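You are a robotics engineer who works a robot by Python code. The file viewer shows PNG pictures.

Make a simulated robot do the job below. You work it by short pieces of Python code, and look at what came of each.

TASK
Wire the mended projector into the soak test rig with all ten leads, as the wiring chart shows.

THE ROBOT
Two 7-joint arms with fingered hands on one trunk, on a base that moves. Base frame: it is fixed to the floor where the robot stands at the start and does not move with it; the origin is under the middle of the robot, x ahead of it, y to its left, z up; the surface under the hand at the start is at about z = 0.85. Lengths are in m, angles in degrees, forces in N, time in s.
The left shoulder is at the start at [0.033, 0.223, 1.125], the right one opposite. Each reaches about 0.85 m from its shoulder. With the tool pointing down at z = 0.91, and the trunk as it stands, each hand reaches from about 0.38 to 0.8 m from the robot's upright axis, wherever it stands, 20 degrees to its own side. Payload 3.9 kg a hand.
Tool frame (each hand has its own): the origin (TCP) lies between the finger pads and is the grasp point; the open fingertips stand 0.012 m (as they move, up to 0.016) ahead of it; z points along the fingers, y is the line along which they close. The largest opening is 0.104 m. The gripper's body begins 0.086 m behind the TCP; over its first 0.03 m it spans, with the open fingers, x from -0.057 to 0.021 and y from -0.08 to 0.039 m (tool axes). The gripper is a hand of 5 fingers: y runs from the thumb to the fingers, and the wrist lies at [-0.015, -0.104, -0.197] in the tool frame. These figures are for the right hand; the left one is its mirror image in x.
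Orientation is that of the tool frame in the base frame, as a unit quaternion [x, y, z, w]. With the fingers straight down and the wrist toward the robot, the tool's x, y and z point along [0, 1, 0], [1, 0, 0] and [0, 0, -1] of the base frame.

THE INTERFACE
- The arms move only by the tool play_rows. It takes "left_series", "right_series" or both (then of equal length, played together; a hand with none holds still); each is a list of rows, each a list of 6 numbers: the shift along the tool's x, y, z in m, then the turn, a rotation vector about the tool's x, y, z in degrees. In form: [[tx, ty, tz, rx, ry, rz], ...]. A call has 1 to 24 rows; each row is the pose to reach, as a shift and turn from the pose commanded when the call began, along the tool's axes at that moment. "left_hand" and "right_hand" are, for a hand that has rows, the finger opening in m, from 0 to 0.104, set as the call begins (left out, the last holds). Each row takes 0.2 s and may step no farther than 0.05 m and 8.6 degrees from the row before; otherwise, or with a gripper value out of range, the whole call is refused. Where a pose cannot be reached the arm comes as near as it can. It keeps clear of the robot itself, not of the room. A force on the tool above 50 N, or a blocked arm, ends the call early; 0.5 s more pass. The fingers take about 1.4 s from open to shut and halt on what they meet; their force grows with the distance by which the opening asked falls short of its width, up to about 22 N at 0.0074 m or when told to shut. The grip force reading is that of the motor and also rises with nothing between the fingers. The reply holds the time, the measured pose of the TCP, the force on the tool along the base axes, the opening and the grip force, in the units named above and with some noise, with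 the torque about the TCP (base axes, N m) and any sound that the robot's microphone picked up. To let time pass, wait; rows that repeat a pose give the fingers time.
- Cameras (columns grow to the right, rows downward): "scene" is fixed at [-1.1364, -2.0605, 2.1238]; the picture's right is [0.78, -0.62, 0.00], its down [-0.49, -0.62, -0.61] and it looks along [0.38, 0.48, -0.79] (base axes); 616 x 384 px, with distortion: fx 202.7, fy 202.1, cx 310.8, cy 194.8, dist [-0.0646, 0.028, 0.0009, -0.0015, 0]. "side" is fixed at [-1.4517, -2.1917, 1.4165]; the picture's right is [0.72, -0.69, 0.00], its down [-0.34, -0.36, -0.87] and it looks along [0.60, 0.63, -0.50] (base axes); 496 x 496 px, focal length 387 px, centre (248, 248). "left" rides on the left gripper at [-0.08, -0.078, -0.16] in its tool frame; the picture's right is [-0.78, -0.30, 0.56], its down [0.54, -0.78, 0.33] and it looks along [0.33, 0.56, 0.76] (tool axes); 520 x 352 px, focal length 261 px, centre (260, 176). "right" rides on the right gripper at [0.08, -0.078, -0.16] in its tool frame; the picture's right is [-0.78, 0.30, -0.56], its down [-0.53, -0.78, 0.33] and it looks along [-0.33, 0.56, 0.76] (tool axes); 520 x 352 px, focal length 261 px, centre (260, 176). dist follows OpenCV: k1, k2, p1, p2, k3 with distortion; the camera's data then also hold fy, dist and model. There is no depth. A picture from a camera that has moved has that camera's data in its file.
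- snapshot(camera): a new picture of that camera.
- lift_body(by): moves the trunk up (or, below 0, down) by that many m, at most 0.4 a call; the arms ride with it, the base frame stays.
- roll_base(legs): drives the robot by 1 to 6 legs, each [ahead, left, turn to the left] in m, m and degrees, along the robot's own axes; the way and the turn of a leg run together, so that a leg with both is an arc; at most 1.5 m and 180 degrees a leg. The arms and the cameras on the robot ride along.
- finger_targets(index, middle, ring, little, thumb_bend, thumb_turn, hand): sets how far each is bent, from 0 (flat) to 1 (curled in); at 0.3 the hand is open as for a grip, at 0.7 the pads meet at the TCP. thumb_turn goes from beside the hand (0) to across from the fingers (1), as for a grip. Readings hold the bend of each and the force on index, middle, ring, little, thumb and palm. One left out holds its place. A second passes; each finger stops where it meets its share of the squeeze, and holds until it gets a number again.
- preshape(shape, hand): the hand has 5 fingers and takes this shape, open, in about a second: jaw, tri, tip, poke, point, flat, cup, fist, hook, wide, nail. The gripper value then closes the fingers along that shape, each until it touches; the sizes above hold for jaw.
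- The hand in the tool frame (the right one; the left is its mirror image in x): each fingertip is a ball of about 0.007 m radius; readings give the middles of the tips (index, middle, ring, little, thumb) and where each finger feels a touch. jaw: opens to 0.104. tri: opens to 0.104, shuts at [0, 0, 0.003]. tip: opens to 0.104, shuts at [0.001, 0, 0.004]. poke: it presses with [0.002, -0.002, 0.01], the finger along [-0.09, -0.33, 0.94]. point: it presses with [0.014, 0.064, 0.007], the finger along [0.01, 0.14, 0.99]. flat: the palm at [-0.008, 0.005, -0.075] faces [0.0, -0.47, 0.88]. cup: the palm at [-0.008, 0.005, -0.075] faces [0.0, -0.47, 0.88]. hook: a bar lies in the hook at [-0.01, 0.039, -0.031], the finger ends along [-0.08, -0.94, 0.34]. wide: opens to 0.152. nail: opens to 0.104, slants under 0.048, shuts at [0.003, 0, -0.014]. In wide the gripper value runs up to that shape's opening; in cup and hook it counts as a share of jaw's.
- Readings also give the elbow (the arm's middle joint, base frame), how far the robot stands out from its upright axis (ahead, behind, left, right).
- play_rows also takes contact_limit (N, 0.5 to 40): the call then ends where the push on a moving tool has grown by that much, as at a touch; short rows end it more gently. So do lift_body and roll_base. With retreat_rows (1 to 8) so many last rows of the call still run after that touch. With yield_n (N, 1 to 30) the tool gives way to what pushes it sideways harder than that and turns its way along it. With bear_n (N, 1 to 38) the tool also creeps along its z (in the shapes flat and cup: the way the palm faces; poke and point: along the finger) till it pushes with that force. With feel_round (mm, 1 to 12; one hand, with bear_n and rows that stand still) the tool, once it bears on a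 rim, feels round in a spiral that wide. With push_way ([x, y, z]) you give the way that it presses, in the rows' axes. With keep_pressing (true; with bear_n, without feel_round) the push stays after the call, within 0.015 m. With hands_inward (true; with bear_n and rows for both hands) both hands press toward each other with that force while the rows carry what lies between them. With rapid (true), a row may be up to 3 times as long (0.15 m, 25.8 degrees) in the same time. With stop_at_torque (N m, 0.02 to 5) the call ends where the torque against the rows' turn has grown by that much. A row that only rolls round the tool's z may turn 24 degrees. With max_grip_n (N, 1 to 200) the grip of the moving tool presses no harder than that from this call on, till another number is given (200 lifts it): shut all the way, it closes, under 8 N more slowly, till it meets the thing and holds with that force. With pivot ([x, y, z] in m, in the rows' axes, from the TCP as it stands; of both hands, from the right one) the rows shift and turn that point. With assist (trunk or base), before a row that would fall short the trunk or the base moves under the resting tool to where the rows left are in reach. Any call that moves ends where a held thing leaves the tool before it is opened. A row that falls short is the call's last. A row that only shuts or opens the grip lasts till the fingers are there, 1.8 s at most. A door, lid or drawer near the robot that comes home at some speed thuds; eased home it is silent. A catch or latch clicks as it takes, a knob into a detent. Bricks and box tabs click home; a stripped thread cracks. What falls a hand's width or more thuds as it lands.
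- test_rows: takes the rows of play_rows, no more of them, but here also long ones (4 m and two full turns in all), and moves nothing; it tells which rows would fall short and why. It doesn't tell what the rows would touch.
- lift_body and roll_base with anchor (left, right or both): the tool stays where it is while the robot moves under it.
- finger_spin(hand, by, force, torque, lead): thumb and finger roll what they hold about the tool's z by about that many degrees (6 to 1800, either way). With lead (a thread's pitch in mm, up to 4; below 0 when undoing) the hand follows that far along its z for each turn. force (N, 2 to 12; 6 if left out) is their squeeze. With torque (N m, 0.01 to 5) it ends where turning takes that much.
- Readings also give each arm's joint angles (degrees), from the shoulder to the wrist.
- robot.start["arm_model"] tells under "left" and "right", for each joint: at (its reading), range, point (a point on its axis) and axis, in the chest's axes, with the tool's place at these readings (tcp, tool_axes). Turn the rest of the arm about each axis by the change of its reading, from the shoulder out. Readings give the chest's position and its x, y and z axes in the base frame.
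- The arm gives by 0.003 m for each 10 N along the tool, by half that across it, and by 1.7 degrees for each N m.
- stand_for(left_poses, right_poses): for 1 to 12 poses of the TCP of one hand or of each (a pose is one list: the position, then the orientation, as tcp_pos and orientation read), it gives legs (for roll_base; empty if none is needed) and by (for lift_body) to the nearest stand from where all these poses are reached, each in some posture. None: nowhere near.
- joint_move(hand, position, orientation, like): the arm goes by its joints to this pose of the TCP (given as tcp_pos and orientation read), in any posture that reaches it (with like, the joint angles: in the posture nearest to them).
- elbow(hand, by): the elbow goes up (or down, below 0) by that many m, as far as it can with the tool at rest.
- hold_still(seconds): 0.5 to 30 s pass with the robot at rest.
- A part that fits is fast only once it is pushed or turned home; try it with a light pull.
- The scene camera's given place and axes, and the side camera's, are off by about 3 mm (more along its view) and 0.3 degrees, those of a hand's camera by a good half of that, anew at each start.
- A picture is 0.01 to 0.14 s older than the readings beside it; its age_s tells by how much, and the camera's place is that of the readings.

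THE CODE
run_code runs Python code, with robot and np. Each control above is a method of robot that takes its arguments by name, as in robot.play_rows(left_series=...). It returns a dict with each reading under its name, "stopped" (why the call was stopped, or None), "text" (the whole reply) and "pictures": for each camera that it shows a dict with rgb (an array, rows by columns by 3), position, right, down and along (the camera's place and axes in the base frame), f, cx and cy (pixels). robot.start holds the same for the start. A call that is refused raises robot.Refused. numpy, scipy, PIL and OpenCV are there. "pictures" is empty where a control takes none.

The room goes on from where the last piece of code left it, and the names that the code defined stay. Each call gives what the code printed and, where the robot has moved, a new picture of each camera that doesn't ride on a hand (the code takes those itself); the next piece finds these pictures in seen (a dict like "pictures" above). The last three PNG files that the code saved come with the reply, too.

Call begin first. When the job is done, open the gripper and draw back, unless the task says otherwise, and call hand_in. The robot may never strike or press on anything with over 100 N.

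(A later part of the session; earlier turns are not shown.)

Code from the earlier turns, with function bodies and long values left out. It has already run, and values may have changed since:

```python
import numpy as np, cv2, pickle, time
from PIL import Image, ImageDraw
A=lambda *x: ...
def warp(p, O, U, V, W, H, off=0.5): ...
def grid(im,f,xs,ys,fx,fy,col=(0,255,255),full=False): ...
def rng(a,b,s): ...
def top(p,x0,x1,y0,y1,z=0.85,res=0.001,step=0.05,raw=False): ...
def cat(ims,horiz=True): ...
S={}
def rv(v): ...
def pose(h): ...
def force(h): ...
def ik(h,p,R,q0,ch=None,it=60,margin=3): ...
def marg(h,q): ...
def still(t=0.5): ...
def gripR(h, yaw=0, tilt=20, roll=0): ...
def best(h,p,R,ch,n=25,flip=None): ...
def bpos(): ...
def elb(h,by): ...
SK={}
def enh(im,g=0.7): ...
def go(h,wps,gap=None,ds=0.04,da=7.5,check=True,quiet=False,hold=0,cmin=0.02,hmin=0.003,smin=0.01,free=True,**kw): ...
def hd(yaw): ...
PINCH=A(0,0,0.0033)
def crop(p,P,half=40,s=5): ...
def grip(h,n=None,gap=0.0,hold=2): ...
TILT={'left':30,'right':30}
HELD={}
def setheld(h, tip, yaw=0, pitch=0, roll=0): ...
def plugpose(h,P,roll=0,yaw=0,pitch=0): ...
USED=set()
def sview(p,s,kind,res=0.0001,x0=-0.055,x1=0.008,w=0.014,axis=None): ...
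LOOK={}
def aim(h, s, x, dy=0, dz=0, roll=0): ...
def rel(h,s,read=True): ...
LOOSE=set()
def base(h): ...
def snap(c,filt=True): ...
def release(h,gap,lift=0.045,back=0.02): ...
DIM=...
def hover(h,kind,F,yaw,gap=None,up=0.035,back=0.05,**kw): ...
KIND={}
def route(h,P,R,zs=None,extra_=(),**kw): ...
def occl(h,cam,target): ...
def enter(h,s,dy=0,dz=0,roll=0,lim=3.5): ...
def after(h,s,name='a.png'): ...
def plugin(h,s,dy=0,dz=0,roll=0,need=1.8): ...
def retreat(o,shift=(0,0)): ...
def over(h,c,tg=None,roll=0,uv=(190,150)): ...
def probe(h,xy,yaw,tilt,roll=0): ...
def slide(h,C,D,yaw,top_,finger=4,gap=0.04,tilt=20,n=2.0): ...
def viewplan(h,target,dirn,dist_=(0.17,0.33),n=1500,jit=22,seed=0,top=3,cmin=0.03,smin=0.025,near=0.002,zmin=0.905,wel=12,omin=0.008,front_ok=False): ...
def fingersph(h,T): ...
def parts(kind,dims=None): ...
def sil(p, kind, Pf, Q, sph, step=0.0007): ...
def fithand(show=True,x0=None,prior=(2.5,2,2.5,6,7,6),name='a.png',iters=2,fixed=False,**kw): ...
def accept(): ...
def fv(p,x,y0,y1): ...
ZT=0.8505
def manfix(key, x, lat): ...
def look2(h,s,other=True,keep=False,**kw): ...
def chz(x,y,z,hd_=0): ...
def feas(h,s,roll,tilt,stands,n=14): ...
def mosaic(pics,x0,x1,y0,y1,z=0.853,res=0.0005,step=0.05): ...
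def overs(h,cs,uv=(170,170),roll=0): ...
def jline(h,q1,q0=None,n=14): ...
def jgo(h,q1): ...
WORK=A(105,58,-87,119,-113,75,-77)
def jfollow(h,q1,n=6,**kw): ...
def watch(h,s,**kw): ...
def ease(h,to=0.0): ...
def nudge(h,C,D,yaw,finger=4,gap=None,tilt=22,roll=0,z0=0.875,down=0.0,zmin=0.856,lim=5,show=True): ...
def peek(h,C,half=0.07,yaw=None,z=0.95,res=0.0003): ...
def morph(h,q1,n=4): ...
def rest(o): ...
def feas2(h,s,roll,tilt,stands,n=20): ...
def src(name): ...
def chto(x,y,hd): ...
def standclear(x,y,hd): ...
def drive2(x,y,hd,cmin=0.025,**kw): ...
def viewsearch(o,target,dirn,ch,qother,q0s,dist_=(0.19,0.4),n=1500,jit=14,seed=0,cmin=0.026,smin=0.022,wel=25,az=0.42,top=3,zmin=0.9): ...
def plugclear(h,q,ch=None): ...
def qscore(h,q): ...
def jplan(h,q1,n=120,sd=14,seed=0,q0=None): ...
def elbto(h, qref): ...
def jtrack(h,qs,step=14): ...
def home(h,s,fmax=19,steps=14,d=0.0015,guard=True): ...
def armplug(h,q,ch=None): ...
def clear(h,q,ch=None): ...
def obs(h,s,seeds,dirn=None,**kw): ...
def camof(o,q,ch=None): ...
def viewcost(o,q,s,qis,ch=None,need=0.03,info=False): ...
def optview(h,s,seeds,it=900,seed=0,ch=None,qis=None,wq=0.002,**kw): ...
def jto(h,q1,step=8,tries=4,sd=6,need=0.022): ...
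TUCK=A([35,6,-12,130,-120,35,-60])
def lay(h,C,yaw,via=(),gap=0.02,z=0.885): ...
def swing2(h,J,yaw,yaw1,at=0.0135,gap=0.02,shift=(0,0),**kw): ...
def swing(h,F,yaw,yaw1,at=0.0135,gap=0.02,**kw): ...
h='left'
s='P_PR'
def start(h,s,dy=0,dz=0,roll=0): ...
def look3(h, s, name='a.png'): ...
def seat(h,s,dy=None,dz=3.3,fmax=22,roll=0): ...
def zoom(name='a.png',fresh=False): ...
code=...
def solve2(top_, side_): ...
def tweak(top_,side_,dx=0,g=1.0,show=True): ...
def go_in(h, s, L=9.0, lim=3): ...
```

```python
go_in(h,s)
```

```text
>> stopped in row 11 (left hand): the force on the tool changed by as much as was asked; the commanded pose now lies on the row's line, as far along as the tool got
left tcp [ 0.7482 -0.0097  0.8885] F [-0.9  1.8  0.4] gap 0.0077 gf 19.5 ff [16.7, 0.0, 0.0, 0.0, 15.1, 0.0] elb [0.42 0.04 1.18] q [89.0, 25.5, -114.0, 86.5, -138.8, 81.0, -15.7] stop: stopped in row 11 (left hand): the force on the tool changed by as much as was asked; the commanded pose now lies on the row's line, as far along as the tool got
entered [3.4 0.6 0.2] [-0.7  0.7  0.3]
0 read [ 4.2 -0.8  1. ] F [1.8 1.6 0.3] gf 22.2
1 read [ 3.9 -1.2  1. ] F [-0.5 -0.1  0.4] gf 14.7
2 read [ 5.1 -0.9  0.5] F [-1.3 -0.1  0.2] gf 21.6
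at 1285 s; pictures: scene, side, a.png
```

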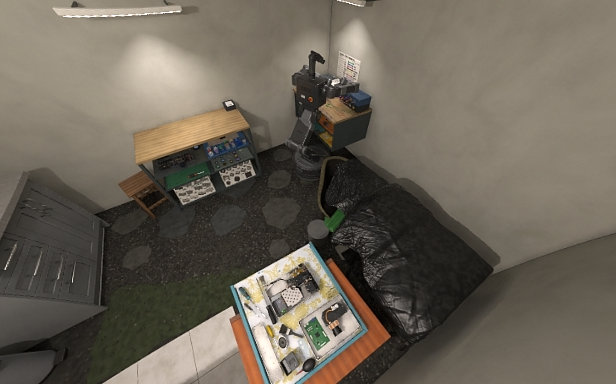

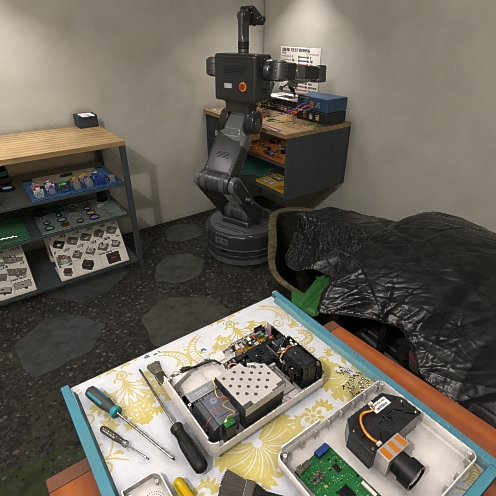

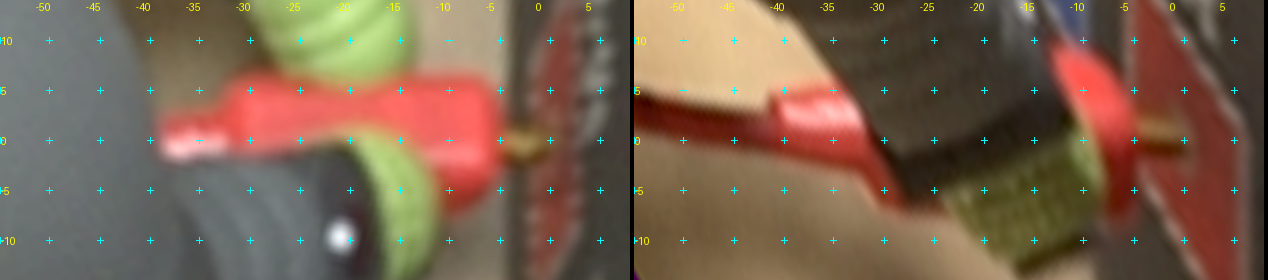

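```python
code='''
def finish(h,s,f1=11.5,**kw):
    got=home(h,s,fmax=f1,steps=9,guard=False)
    if got:
        USED.add(s); look3(h,s,'c.png'); release(h,DIM[KIND[h]][1]+0.007,lift=0.04); still(); look3(h,s); return True
    return seat(h,s,**kw)
'''
open('lib56.py','w').write(code); exec(compile(code,'lib56.py','exec'))
finish(h,s)
```

```text
0 read [6. 0. 1.] F [-6.4 -0.5  0.8] gf 21.9
1 read [7.4 0.  0.8] F [-7.3  0.3  1.4] gf 22.2
2 read [8.  0.5 0.3] F [-8.8  0.1  1.5] gf 22.2
3 read [8.6 0.2 2.3] F [-10.6   1.3   2.8] gf 22.0
4 read [10.   1.1 -0.4] F [-11.3  -0.2   1.9] gf 21.9
  >> heard: snap
5 read [11.   0.9  0. ] F [-8.8  0.6 -0.1] gf 22.1
6 read [11.5  0.9 -0.1] F [-8.2  0.5 -0.4] gf 22.4
eased [-1.3  1.  -1. ]
left tcp [ 0.7576 -0.0108  0.8899] F [0.1 0.5 0.9] gap 0.0172 gf 0.2 ff [0.1, 0.0, 0.0, 0.0, 0.6, 0.0] elb [0.42 0.04 1.18] q [88.7, 24.4, -113.6, 84.1, -138.3, 80.3, -16.8] stop: None
left tcp [ 0.7368 -0.0101  0.9302] F [ 0.3  0.6 -0.1] gap 0.0177 gf 0.1 ff [0.1, 0.2, 0.0, 0.0, 0.0, 0.1] elb [0.4  0.05 1.2 ] q [93.2, 28.5, -112.3, 92.6, -136.3, 84.8, -17.1] stop: None
at 1297 s; pictures: scene, side, c.png, a.png
```

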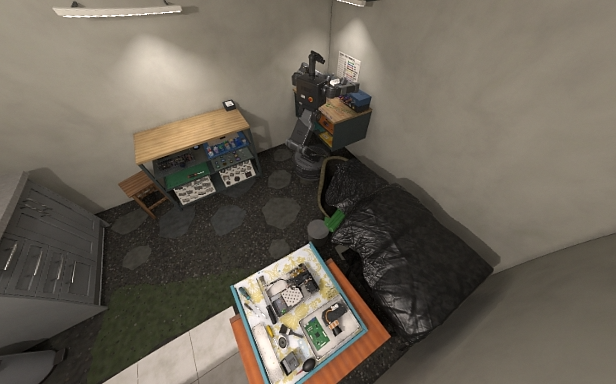

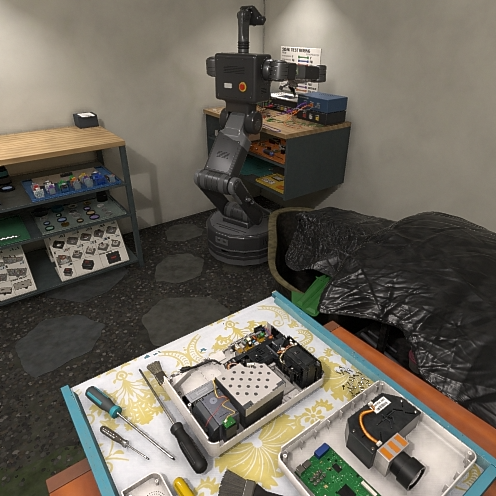

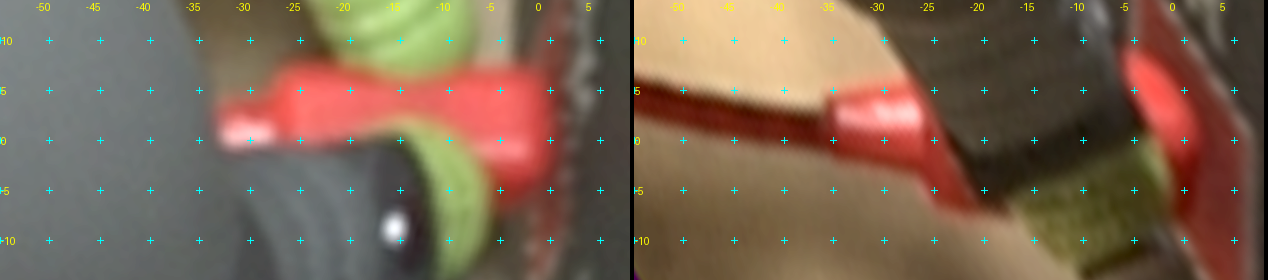

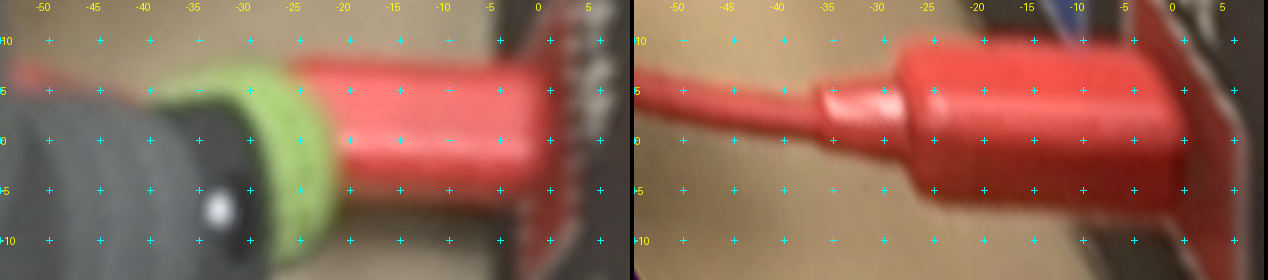

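```python
code='''
def study(h,s,stands,seeds,roll=0,tilt=28,it=600,kind='rca'):
    o='left' if h=='right' else 'right'; out=[]
    for st in stands:
        ch=chz(*st); R=gripR(h,0,tilt,roll); qs=[q for q in best(h,SK[s]+A(-0.05,0,0.006),R,ch,10,1) if q[5]>0]
        if not qs: print(st,'no reach'); continue
        qs.sort(key=lambda q:-min(marg(h,q)/400,clear(h,q,ch))); q1=qs[0]; q2,e=ik(h,SK[s]+A(-0.016,0,0.006),R,q1,ch)
        print(st,q1.round(0),'marg %.0f %.0f e %.4f clear %.3f'%(marg(h,q1),marg(h,q2),e,clear(h,q2,ch)))
        if seeds: out.append((st,q1,optview(h,s,seeds,it=it,ch=ch,qis=[q1,q2],wq=0.0)))
    return out
'''
open('lib57.py','w').write(code); exec(compile(code,'lib57.py','exec'))
LS=[A([45,15,-30,95,-120,60,60]),A([60,20,-60,100,-120,60,-60])]
out=study('right','P_NET',[(0.15,-0.07,1.196,0),(0.12,-0.09,1.196,15),(0.10,-0.10,1.196,30)],LS)
```

```text
(0.15, -0.07, 1.196, 0) [  85.   -6. -107.   62. -124.  101.  -10.] marg 14 14 e 0.0001 clear 0.040
   cost 9.09 pen 0.00 D 0.32 el 43 az 20 uv [487.  58.] cl [0.068 0.181 0.036 0.24  0.221] q [ 60.  12. -17.  75. -98.  78.  57.] cam [0.686 0.137 1.106]
   cost 11.82 pen 0.00 D 0.38 el 66 az 17 uv [66. 47.] cl [0.035 0.186 0.031 0.234 0.347] q [  63.   19.  -45.   94. -128.   52.  -17.] cam [0.72  0.064 1.232]
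(0.12, -0.09, 1.196, 15) [  95.    5. -124.   68. -106.   93.   -0.] marg 22 23 e 0.0000 clear 0.040
   cost 8.06 pen 0.20 D 0.35 el 16 az 19 uv [84. 33.] cl [0.063 0.057 0.032 0.104 0.097] q [  39.    1.  -15.   76. -118.   33.  -12.] cam [0.654 0.238 0.982]
   cost 10.40 pen 0.00 D 0.40 el 33 az 17 uv [107.  49.] cl [0.081 0.111 0.046 0.166 0.22 ] q [  55.   -7.   -9.   71. -152.   66.    9.] cam [0.667 0.239 1.105]
(0.1, -0.1, 1.196, 30) [  98.   24. -127.   80. -104.   93.    7.] marg 20 19 e 0.0000 clear 0.040
   cost 8.67 pen 0.00 D 0.38 el 21 az 24 uv [63. 63.] cl [0.081 0.074 0.03  0.114 0.135] q [  51.  -15.  -22.   58. -137.   33.   -5.] cam [0.621 0.239 1.02 ]
   cost 11.81 pen 4.35 D 0.33 el 13 az 41 uv [459. 248.] cl [0.034 0.072 0.039 0.046 0.076] q [ 51.   6. -54.  78. -86.  72.  -4.] cam [0.552 0.162 0.961]
at 1297 s; pictures: none, as the robot has not moved
```

```python
P,R=base('left'); go('left',(P+A(-0.06,0.03,0.06),R))
jto('right',A(WORK),step=14)
b=bpos(); drive2(0.14,-0.33,15)
jto('left',TUCK,step=14)
drive2(0.12,-0.10,15)
```

```text
left tcp [0.6755 0.0188 0.99  ] F [1.1 0.4 0.1] gap 0.0177 gf 0.0 ff [0.0, 0.1, 0.0, 0.0, 0.1, 0.0] elb [0.35 0.1  1.23] q [101.0, 41.3, -111.3, 109.1, -134.0, 89.8, -19.2] stop: None
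  via [  95.   38.  -92.   98. -134.   53. -109.] score 0.048 cap 0.037
right tcp [ 0.7623 -0.4023  1.1244] F [0.3 0.6 0.1] gap 0.0203 gf 0.1 ff [0.0, 0.1, 0.0, 0.0, 0.1, 0.0] elb [ 0.59 -0.79  1.25] q [105.0, 58.3, -88.6, 119.8, -113.7, 73.8, -75.9] stop: None
   left clear 0.123 tcp [0.615 0.043 0.989] elb [0.3  0.15 1.24]
   right clear 0.110 tcp [ 0.663 -0.382  1.126] elb [ 0.46 -0.75  1.25]
base [ 0.1391 -0.33   15.15  ] None [0.573, 0.355, 0.496, 0.557]
  via [  62.   15.  -66.  122. -116.   61.  -31.] score 0.047 cap 0.045
left tcp [ 0.506  -0.1894  1.377 ] F [-0.4 -0.  -0.5] gap 0.0177 gf 0.0 ff [0.1, 0.0, 0.0, 0.0, 0.0, 0.0] elb [ 0.28 -0.02  0.95] q [35.3, 8.5, -13.3, 130.3, -120.6, 32.7, -57.7] stop: None
   left clear 0.072 tcp [0.484 0.04  1.378] elb [0.26 0.21 0.95]
   right clear 0.127 tcp [ 0.645 -0.153  1.127] elb [ 0.44 -0.52  1.25]
base [ 0.1215 -0.0968 15.35  ] None [0.53, 0.355, 0.325, 0.558]
at 1331 s; pictures: scene, side
```

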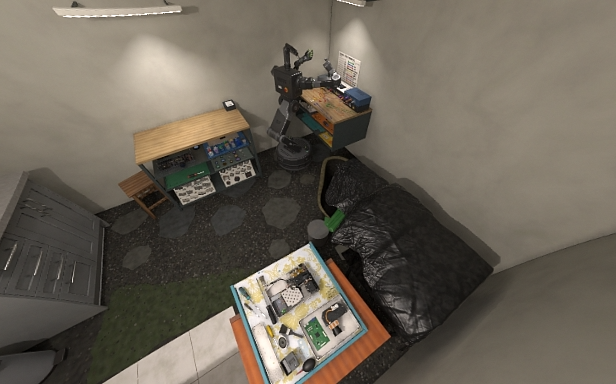

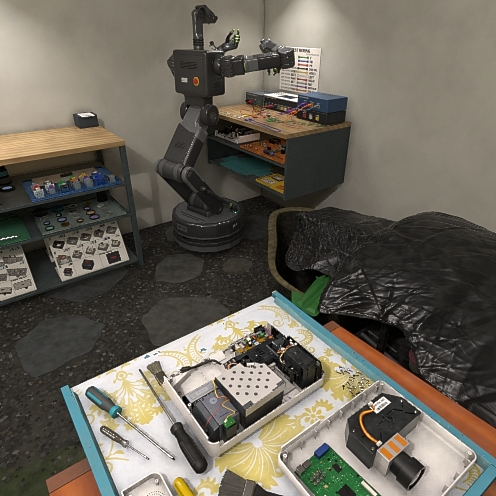

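```python
pics=overs('right',[(0.57,0.13,1.13),(0.56,-0.02,1.13),(0.55,-0.18,1.13)],roll=0)
print(len(pics)); mosaic(pics,0.40,0.79,-0.38,0.33,res=0.0005).save('a.png')
```

```text
3
at 1338 s; pictures: scene, side, a.png
```

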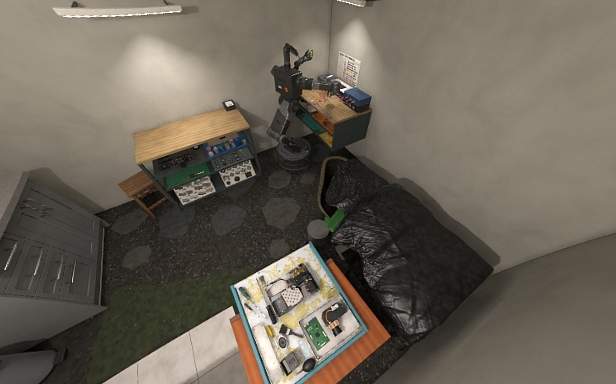

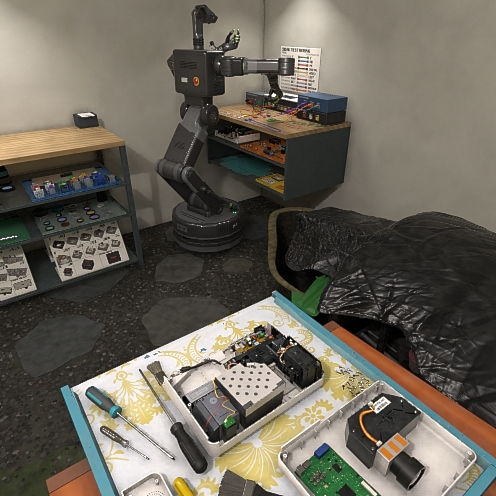

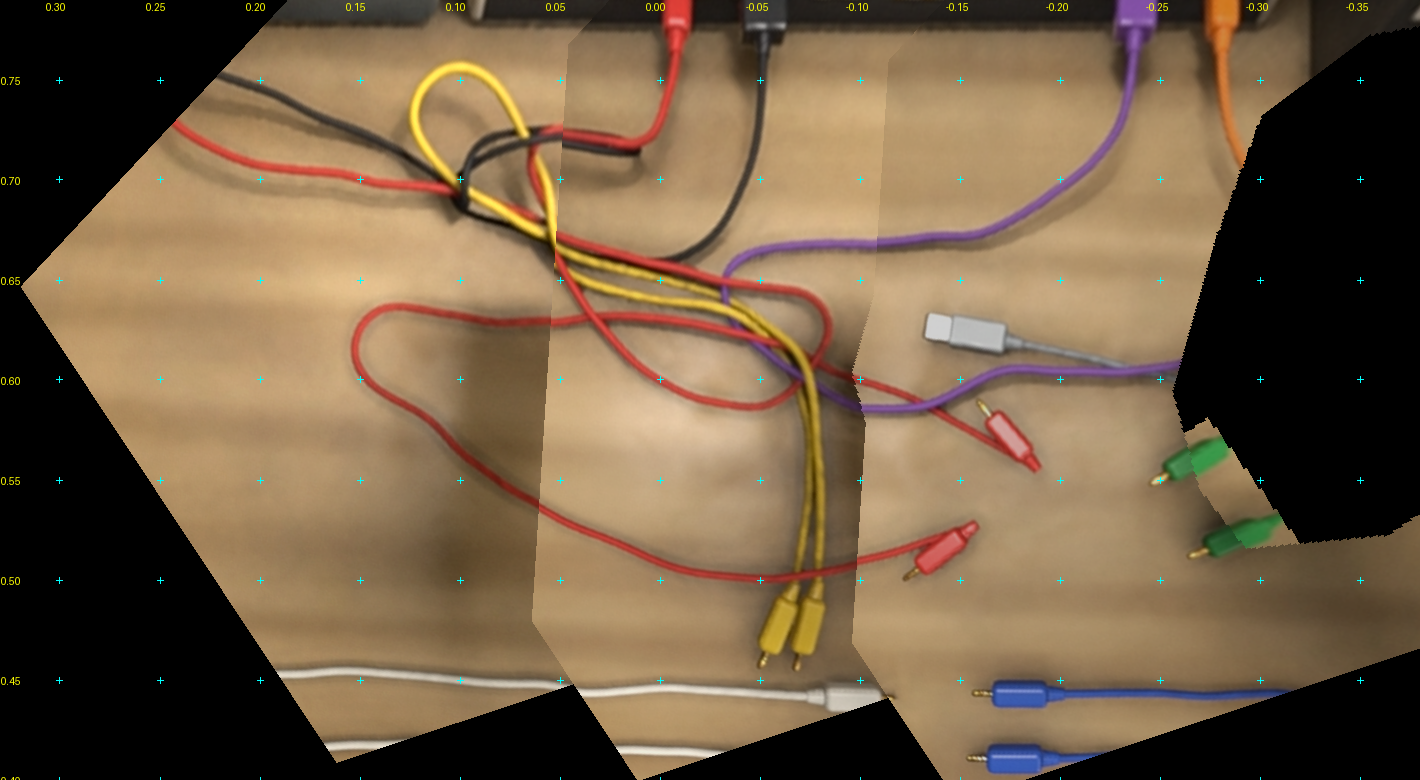

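```python
h='right'; TILT[h]=28
F,yaw,im=hover(h,'net',A(0.6255,-0.146),82,gap=0.021)
p=snap(h); enh(top(p,0.56,0.68,-0.23,-0.09,z=0.855,res=0.0002,step=0.01),0.8).save('b.png')
```

```text
right tcp [ 0.6207 -0.1957  0.8969] F [ 0.4  0.3 -0.3] gap 0.0209 gf 0.1 ff [0.0, 0.1, 0.1, 0.1, 0.0, 0.0] elb [ 0.41 -0.55  1.16] q [77.5, 66.8, -102.5, 123.2, -154.8, 50.5, -64.0] stop: None
  plug front [ 0.6241 -0.1476  0.8563] yaw 78.4 score 300 []
at 1340 s; pictures: scene, side, a.png, b.png
```

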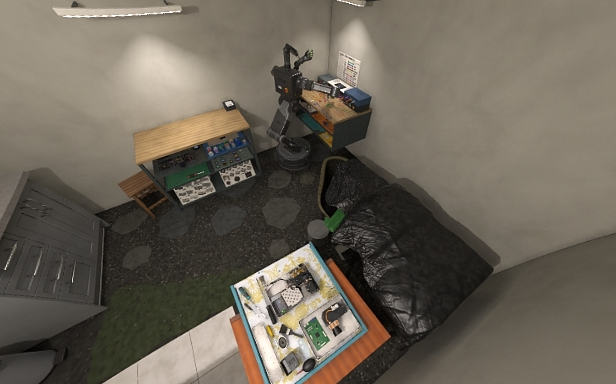

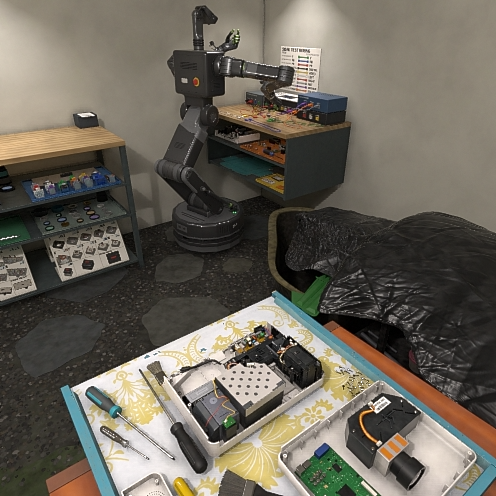

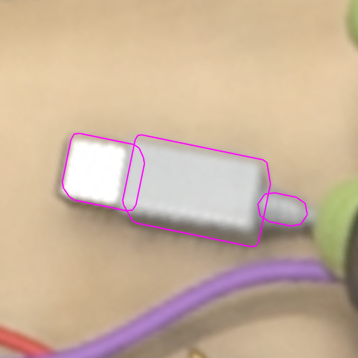

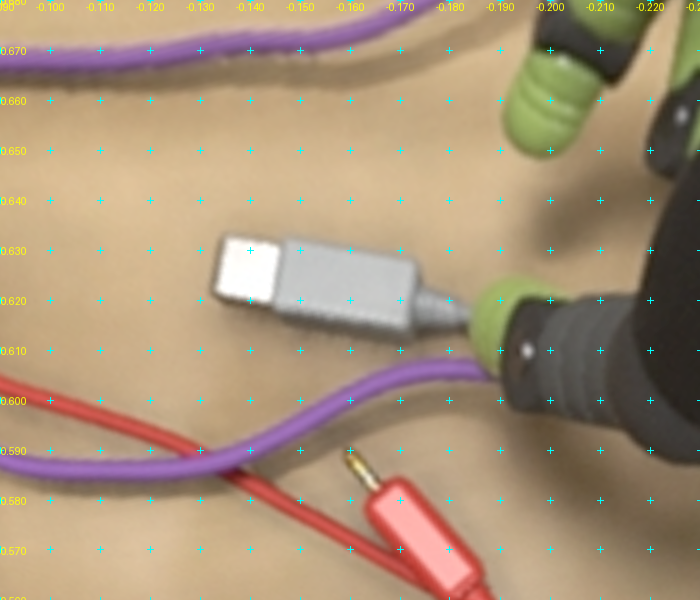

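```python
code='''
def pick2(h,kind,F,yaw,at=0.0175,at0=-0.006,lift=0.04,gap=None,side=0.0):
    R=gripR(h,yaw,TILT[h]); n=hd(yaw+90); G=A(F[0],F[1],0)-hd(yaw)*at0-R@PINCH+n*side; G[2]=0.8625
    go(h,[(G+A(0,0,0.025),R),(G+A(0,0,0.006),R)],ds=0.012,quiet=True,gap=gap,contact_limit=5); still()
    if S['stopped'] or base(h)[0][2]>0.872: raise RuntimeError('early touch')
    go(h,(G-A(0,0,0.004),R),ds=0.001,contact_limit=2,check=False,quiet=True); P=base(h)[0]
    if P[2]>0.8655: raise RuntimeError('touch too high')
    c0=snap(h); G=A(F[0],F[1],0)-hd(yaw)*at-R@PINCH; G[2]=P[2]+0.0003
    go(h,[(G+n*side,R),(G,R)],ds=0.002,check=False,quiet=True,contact_limit=4); LOOSE.add(h)
    go(h,(G-A(0,0,0.0008),None),check=False,free=False,quiet=True); c1=snap(h)
    grip(h,6); grip(h,22); LOOSE.discard(h)
    go(h,(G+A(0,0,lift),R),ds=0.008); still(); c2=snap(h)
    setheld(h,((at+DIM[kind][3])*1000+1.7,0,-(0.8622-ZT-DIM[kind][2]/2)*1000)); KIND[h]=kind
    return cat([crop(c,c['T'][0]+hd(yaw)*0.008,42,4) for c in (c0,c1,c2)])
'''
open('lib58.py','w').write(code); exec(compile(code,'lib58.py','exec'))
F=A(0.6253,-0.1462,0.856); yaw=80.5
im=pick2(h,'net',F,yaw,at=0.018,gap=0.0225,lift=0.02); im.save('a.png')
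```

```text
>> stopped in row 9 (right hand): the force on the tool changed by as much as was asked; the commanded pose now lies on the row's line, as far along as the tool got
right tcp [ 0.6266 -0.1423  0.8631] F [ 0.3 -0.4  1.2] gap 0.021 gf 0.0 ff [0.0, 0.0, 0.0, 0.0, 1.7, 0.0] elb [ 0.45 -0.51  1.13] q [72.4, 54.8, -101.8, 117.2, -160.9, 56.1, -56.2] stop: stopped in row 9 (right hand): the force on the tool changed by as much as was asked; the commanded pose now lies on the row's line, as far along as the tool got
right tcp [ 0.6221 -0.1638  0.8624] F [-0.8 -0.3  2.9] gap 0.009 gf 5.2 ff [5.2, 0.0, 0.1, 0.1, 7.5, 0.0] elb [ 0.43 -0.53  1.14] q [71.8, 59.2, -102.0, 118.7, -162.1, 52.9, -57.0] stop: None
right tcp [ 0.6222 -0.1638  0.8623] F [0.1 0.1 2.6] gap 0.0068 gf 9.8 ff [10.9, 0.1, 0.1, 0.0, 12.5, 0.0] elb [ 0.43 -0.53  1.14] q [71.7, 59.1, -102.0, 118.7, -162.1, 52.9, -57.0] stop: None
right tcp [ 0.6223 -0.1645  0.8818] F [ 0.  -1.1 -0.9] gap 0.0051 gf 9.7 ff [10.5, 0.0, 0.0, 0.1, 10.5, 0.0] elb [ 0.43 -0.53  1.15] q [74.4, 60.1, -101.3, 120.7, -157.9, 54.7, -59.5] stop: None
at 1355 s; pictures: scene, side, a.png
```

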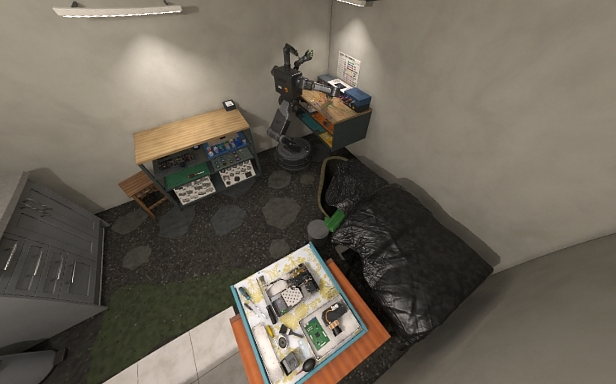

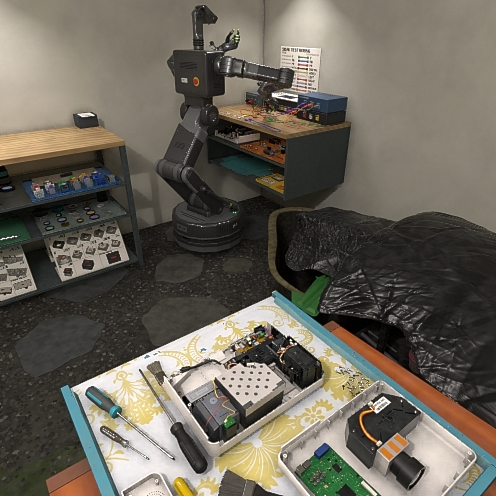

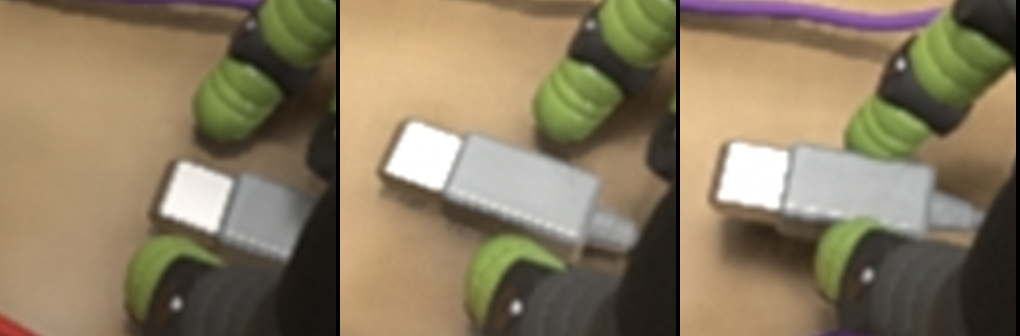

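```python
still(); p=snap(h); print(S['right_fingertips'],S['right_finger forces'],[k for k in S if k.startswith('right')])
cat([crop(p,p['T'][0],50,6),enh(top(p,0.58,0.67,-0.22,-0.11,z=0.875,res=0.00015,step=0.01),0.8)]).save('a.png')
```

```text
[[0.0027, 0.0087, 0.0053], [-0.0078, -0.0022, -0.0589], [-0.025, -0.0049, -0.0656], [-0.0369, -0.005, -0.0703], [-0.0013, -0.015, 0.0031]] [10.5, 0.0, 0.0, 0.1, 10.5, 0.1] ['right_tcp_pos', 'right_orientation', 'right_force', 'right_torque', 'right_finger_gap', 'right_gripper_force', 'right_shape', 'right_bend', 'right_finger forces', 'right_fingertips', 'right_joint angles', 'right_elbow', "right joints allow a turn about the tool's z of", 'right_mean force', 'right_touch']
at 1355 s; pictures: scene, side, a.png
```

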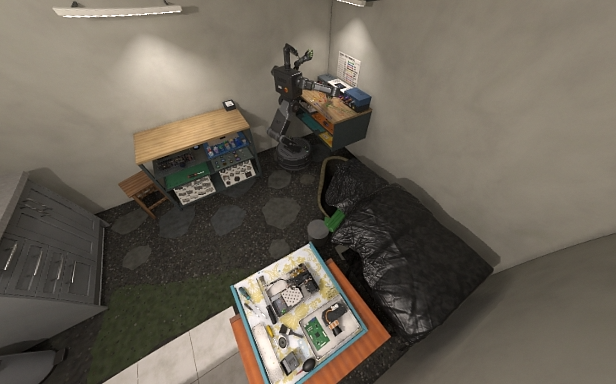

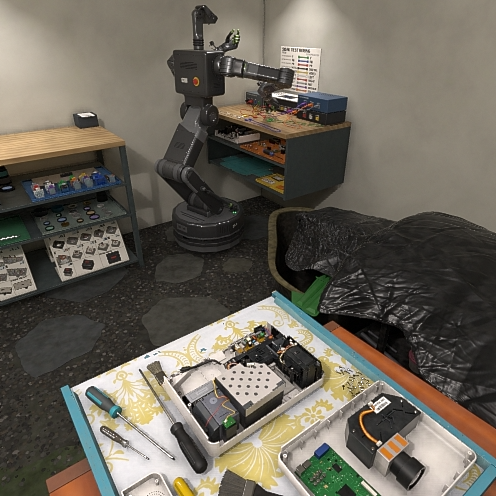

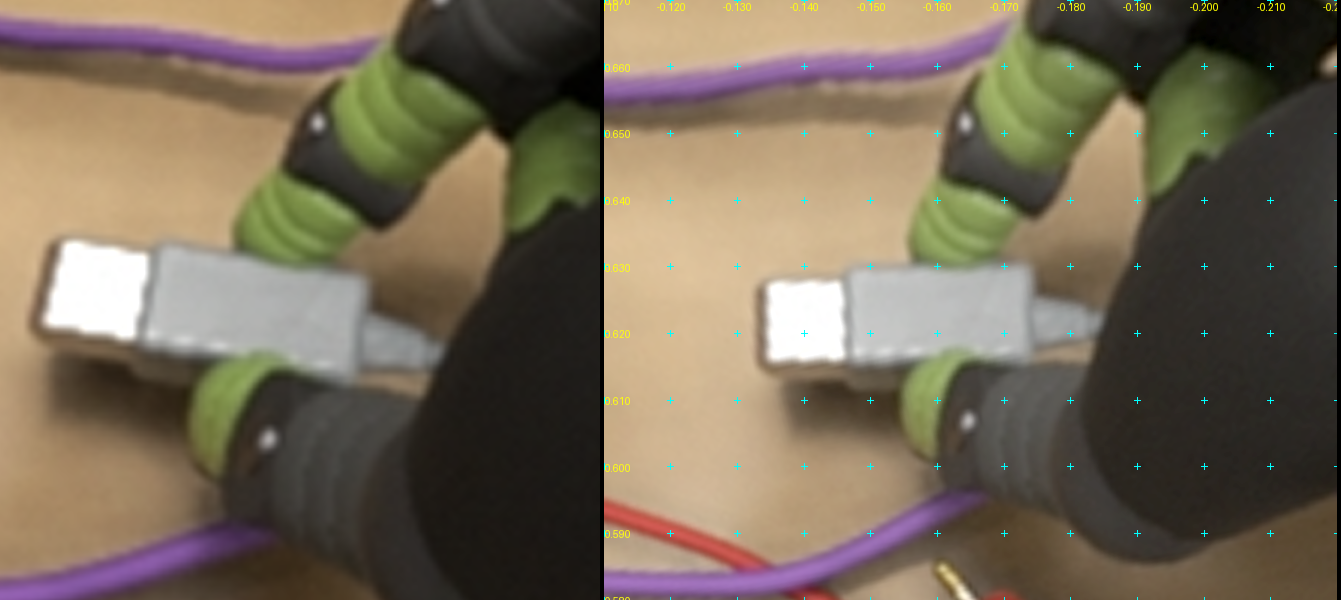

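```python
setheld(h,(31.5,2,-6),yaw=9); s='P_NET'; LOOK.clear()
P,R=base(h)
go(h,[(P+A(0.0,0,0.035),R),(A(0.68,-0.11,0.92),gripR(h,30,28)),plugpose(h,SK[s]+A(-0.035,0,0.012)),plugpose(h,SK[s]+A(-0.02,0,0))],ds=0.012,da=5,contact_limit=3); still(); print(force(h),marg(h,A(S['right_joint angles'])))
qv=optview(h,s,[A([39,1,-15,76,-118,33,-12]),A([45,0,-20,75,-130,33,20]),A([45,0,-20,80,-110,40,-40])],it=900,wq=0.0003)
```

```text
right tcp [ 0.7239 -0.0791  0.8893] F [ 0.2 -0.2 -0.9] gap 0.0052 gf 10.1 ff [10.8, 0.0, 0.0, 0.0, 10.5, 0.0] elb [ 0.51 -0.22  1.15] q [82.7, 2.6, -105.1, 55.1, -119.9, 105.4, -2.8] stop: None
[-0.2852 -0.1366 -0.8   ] 9.400000000000006
   cost 8.03 pen 0.00 D 0.37 el 17 az 16 uv [54. 38.] cl [0.065 0.052 0.03  0.107 0.105] q [  42.    2.  -14.   69. -115.   33.  -17.] cam [0.666 0.255 0.99 ]
   cost 7.79 pen 0.00 D 0.35 el 18 az 15 uv [65. 46.] cl [0.059 0.03  0.032 0.088 0.105] q [  51.    5.  -28.   61. -125.   34.   10.] cam [0.678 0.239 0.99 ]
   cost 8.09 pen 0.37 D 0.36 el 15 az 16 uv [64. 34.] cl [0.069 0.044 0.03  0.098 0.09 ] q [  43.    6.  -22.   67. -104.   28.  -17.] cam [0.669 0.251 0.975]
at 1364 s; pictures: scene, side
```

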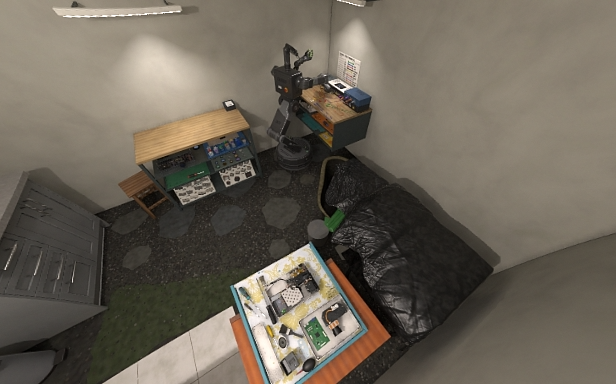

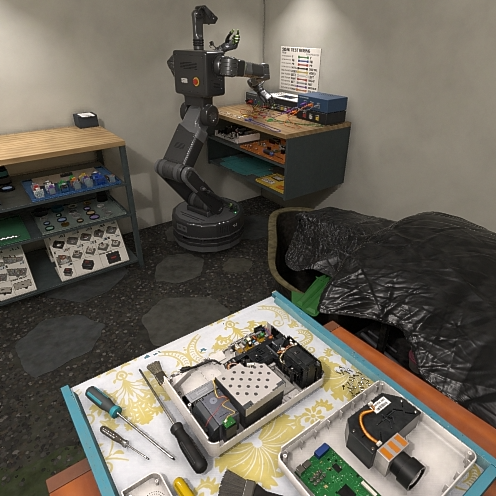

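```python
elb('right',0.035); qv=optview(h,s,[qv],it=600,wq=0.0003)
jto('left',qv,step=10); look2(h,s,prior=(2.5,2,2.5,3,10,8))
Image.fromarray(LOOK['a']['rgb']).resize((1040,704),Image.LANCZOS).save('b.png')
```

```text
right tcp [ 0.7234 -0.08    0.8902] F [ 0.2 -1.3 -1.1] gap 0.0051 gf 10.6 ff [10.7, 0.0, 0.0, 0.0, 10.6, 0.1] elb [ 0.51 -0.2   1.19] q [90.1, -1.0, -122.3, 54.4, -102.3, 97.0, 0.6] stop: None
   cost 7.83 pen 0.00 D 0.35 el 18 az 15 uv [67. 46.] cl [0.06  0.031 0.032 0.089 0.105] q [  51.    5.  -28.   61. -125.   34.   10.] cam [0.677 0.24  0.99 ]
  via [  52.    2.  -14.  102. -126.   31.  -21.] score 0.036 cap 0.030
left tcp [0.8333 0.1302 1.0207] F [ 0.1 -0.5  0.1] gap 0.0177 gf 0.1 ff [0.1, 0.1, 0.0, 0.0, 0.1, 0.0] elb [0.32 0.22 1.01] q [51.2, 7.4, -31.1, 62.1, -124.0, 32.6, 13.6] stop: None
  fix right [0.  0.3 0. ] ['NET', 'VIDEO', 'LEFT']
  fix left [-1.7 -0.  -1.2] ['VIDEO', 'LEFT']
  fit [-0.4  3.  -2.   0.5  1.4 -0.9] tip [-20.    4.1  -0.9] yaw -0.9 pitch 1.6 roll 0.5
at 1384 s; pictures: scene, side, a.png, b.png
```

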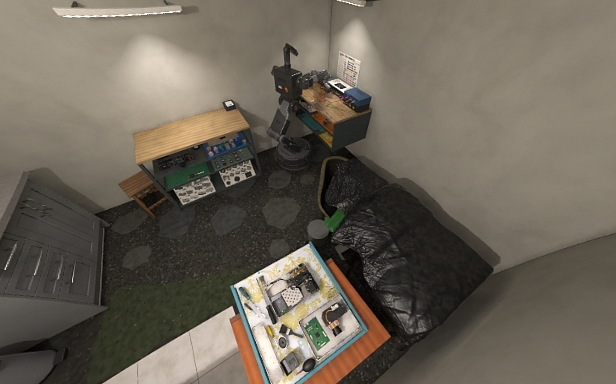

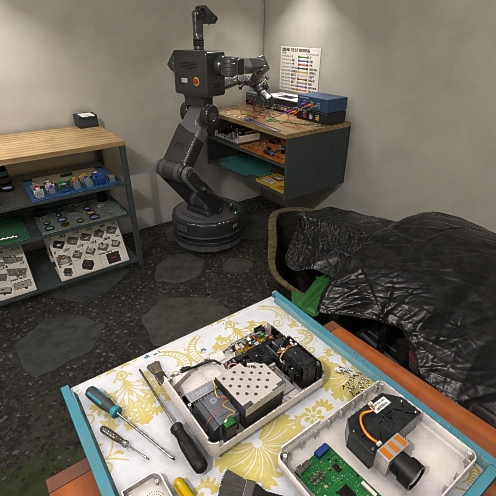

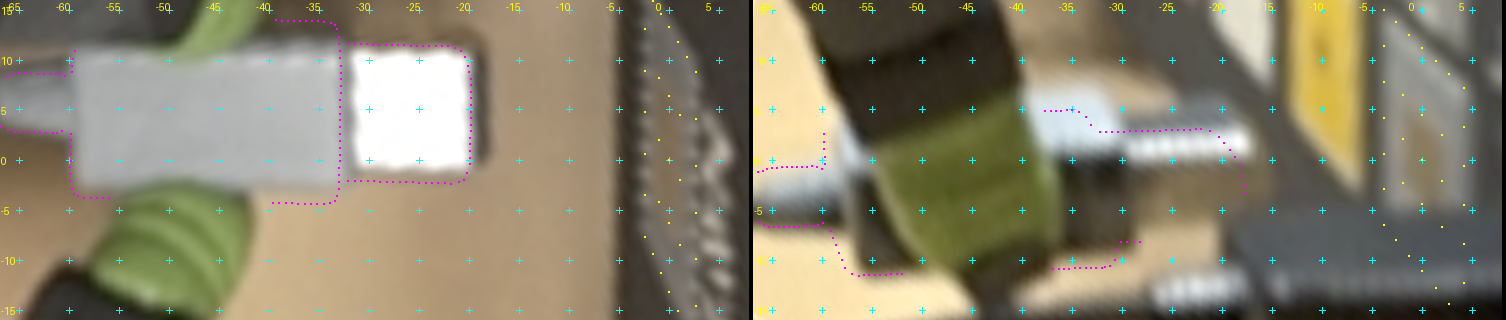

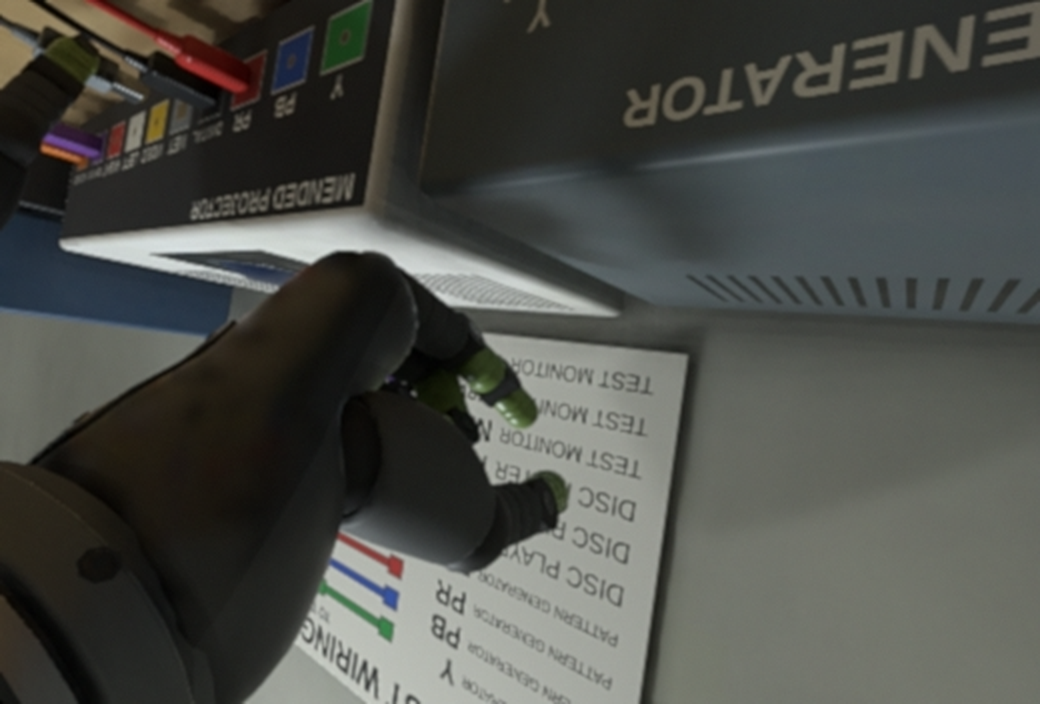

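```python
fithand(x0=[0.9,4.55,-1.4,0,6.6,4],fixed=True,name='a.png')
```

```text
fit [ 0.9  4.6 -1.4  0.   6.6  4. ] tip [-18.8   7.7   2. ] yaw 4.0 pitch 6.7 roll -0.1
at 1384 s; pictures: a.png
```

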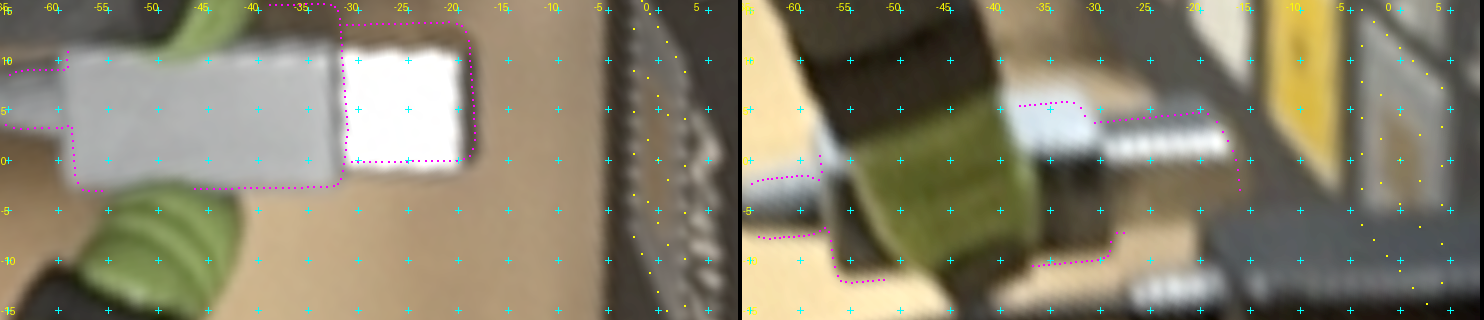

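```python
fithand(x0=[0.9,4.3,-0.1,0,6.6,3.7],fixed=True,name='b.png'); accept()
go(h,aim(h,s,-7),ds=0.004,da=3,contact_limit=3); look2(h,s,keep=True,x0=[0,0,0,0,0,0],fixed=True)
```

```text
fit [ 0.9  4.3 -0.1  0.   6.6  3.7] tip [-18.8   7.4   3.3] yaw 3.7 pitch 6.7 roll -0.1
  in grip [31.2  7.9 -3.2] off [0.2 0.4 0.3]
right tcp [ 0.7357 -0.0857  0.8912] F [ 0.5 -0.5 -0.1] gap 0.0049 gf 9.8 ff [10.8, 0.0, 0.0, 0.0, 10.9, 0.0] elb [ 0.5  -0.19  1.17] q [86.2, -3.2, -115.6, 40.3, -103.6, 101.1, -11.3] stop: None
  no fix right
  fit [0. 0. 0. 0. 0. 0.] tip [-7.   0.4  0.3] yaw 0.0 pitch 0.0 roll 0.1
at 1387 s; pictures: scene, side, b.png, a.png
```

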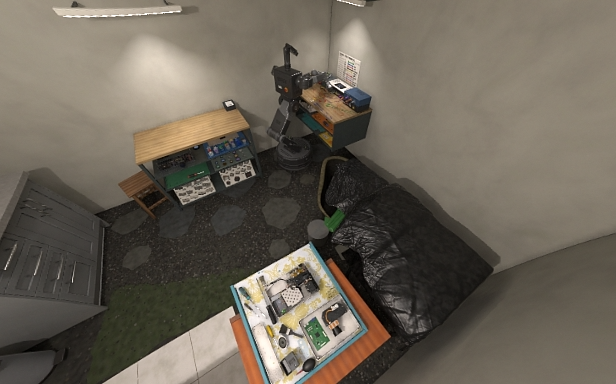

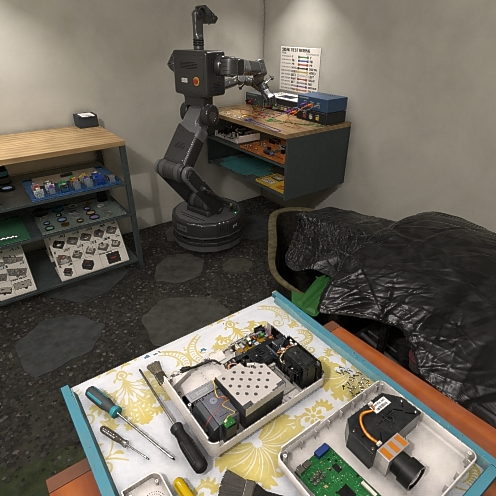

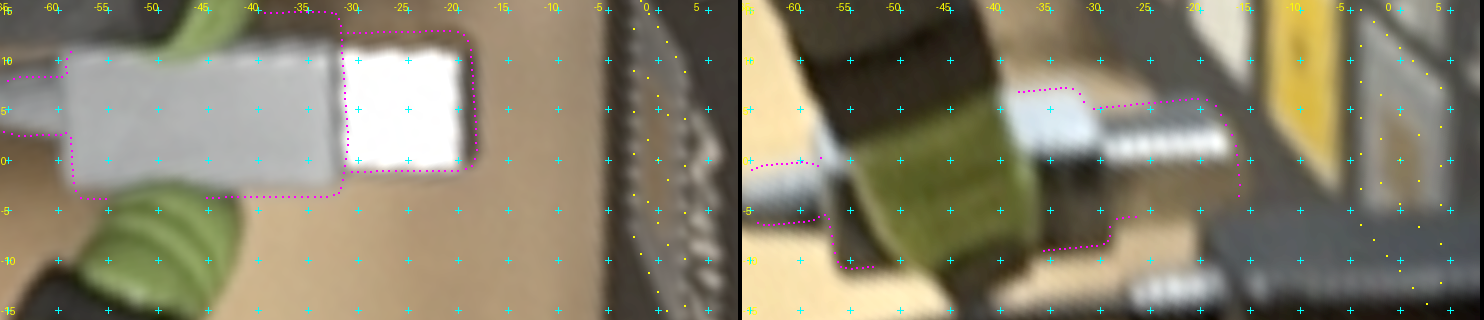

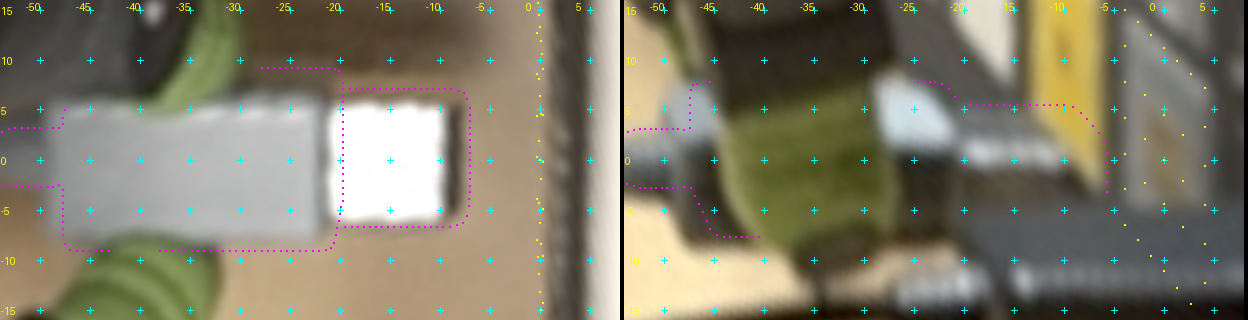

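```python
b=LOOK['b']; b=dict(b,rgb=np.mean([snap('right')['rgb'] for i in range(3)],0).astype('u1'))
P=SK[s]; res=0.00012; im=warp(b,P+A(-0.055,0.085,0.0052),A(res,0,0),A(0,-res,0),540,850)
im=grid(np.asarray(enh(im,0.6)),'%d',rng(-55,10,5),rng(-15,85,5),lambda a:(a/1000+0.055)/res,lambda b:(0.085-b/1000)/res)
im.save('a.png'); print((SK['P_DIGITAL']-P)*1000,(SK['P_PR']-P)*1000,b['position']-P); zoom('b.png',fresh=True)
```

```text
[ 0.  36.9  0. ] [ 0.  73.8  0. ] [-0.0043  0.0765  0.1839]
at 1388 s; pictures: a.png, b.png
```

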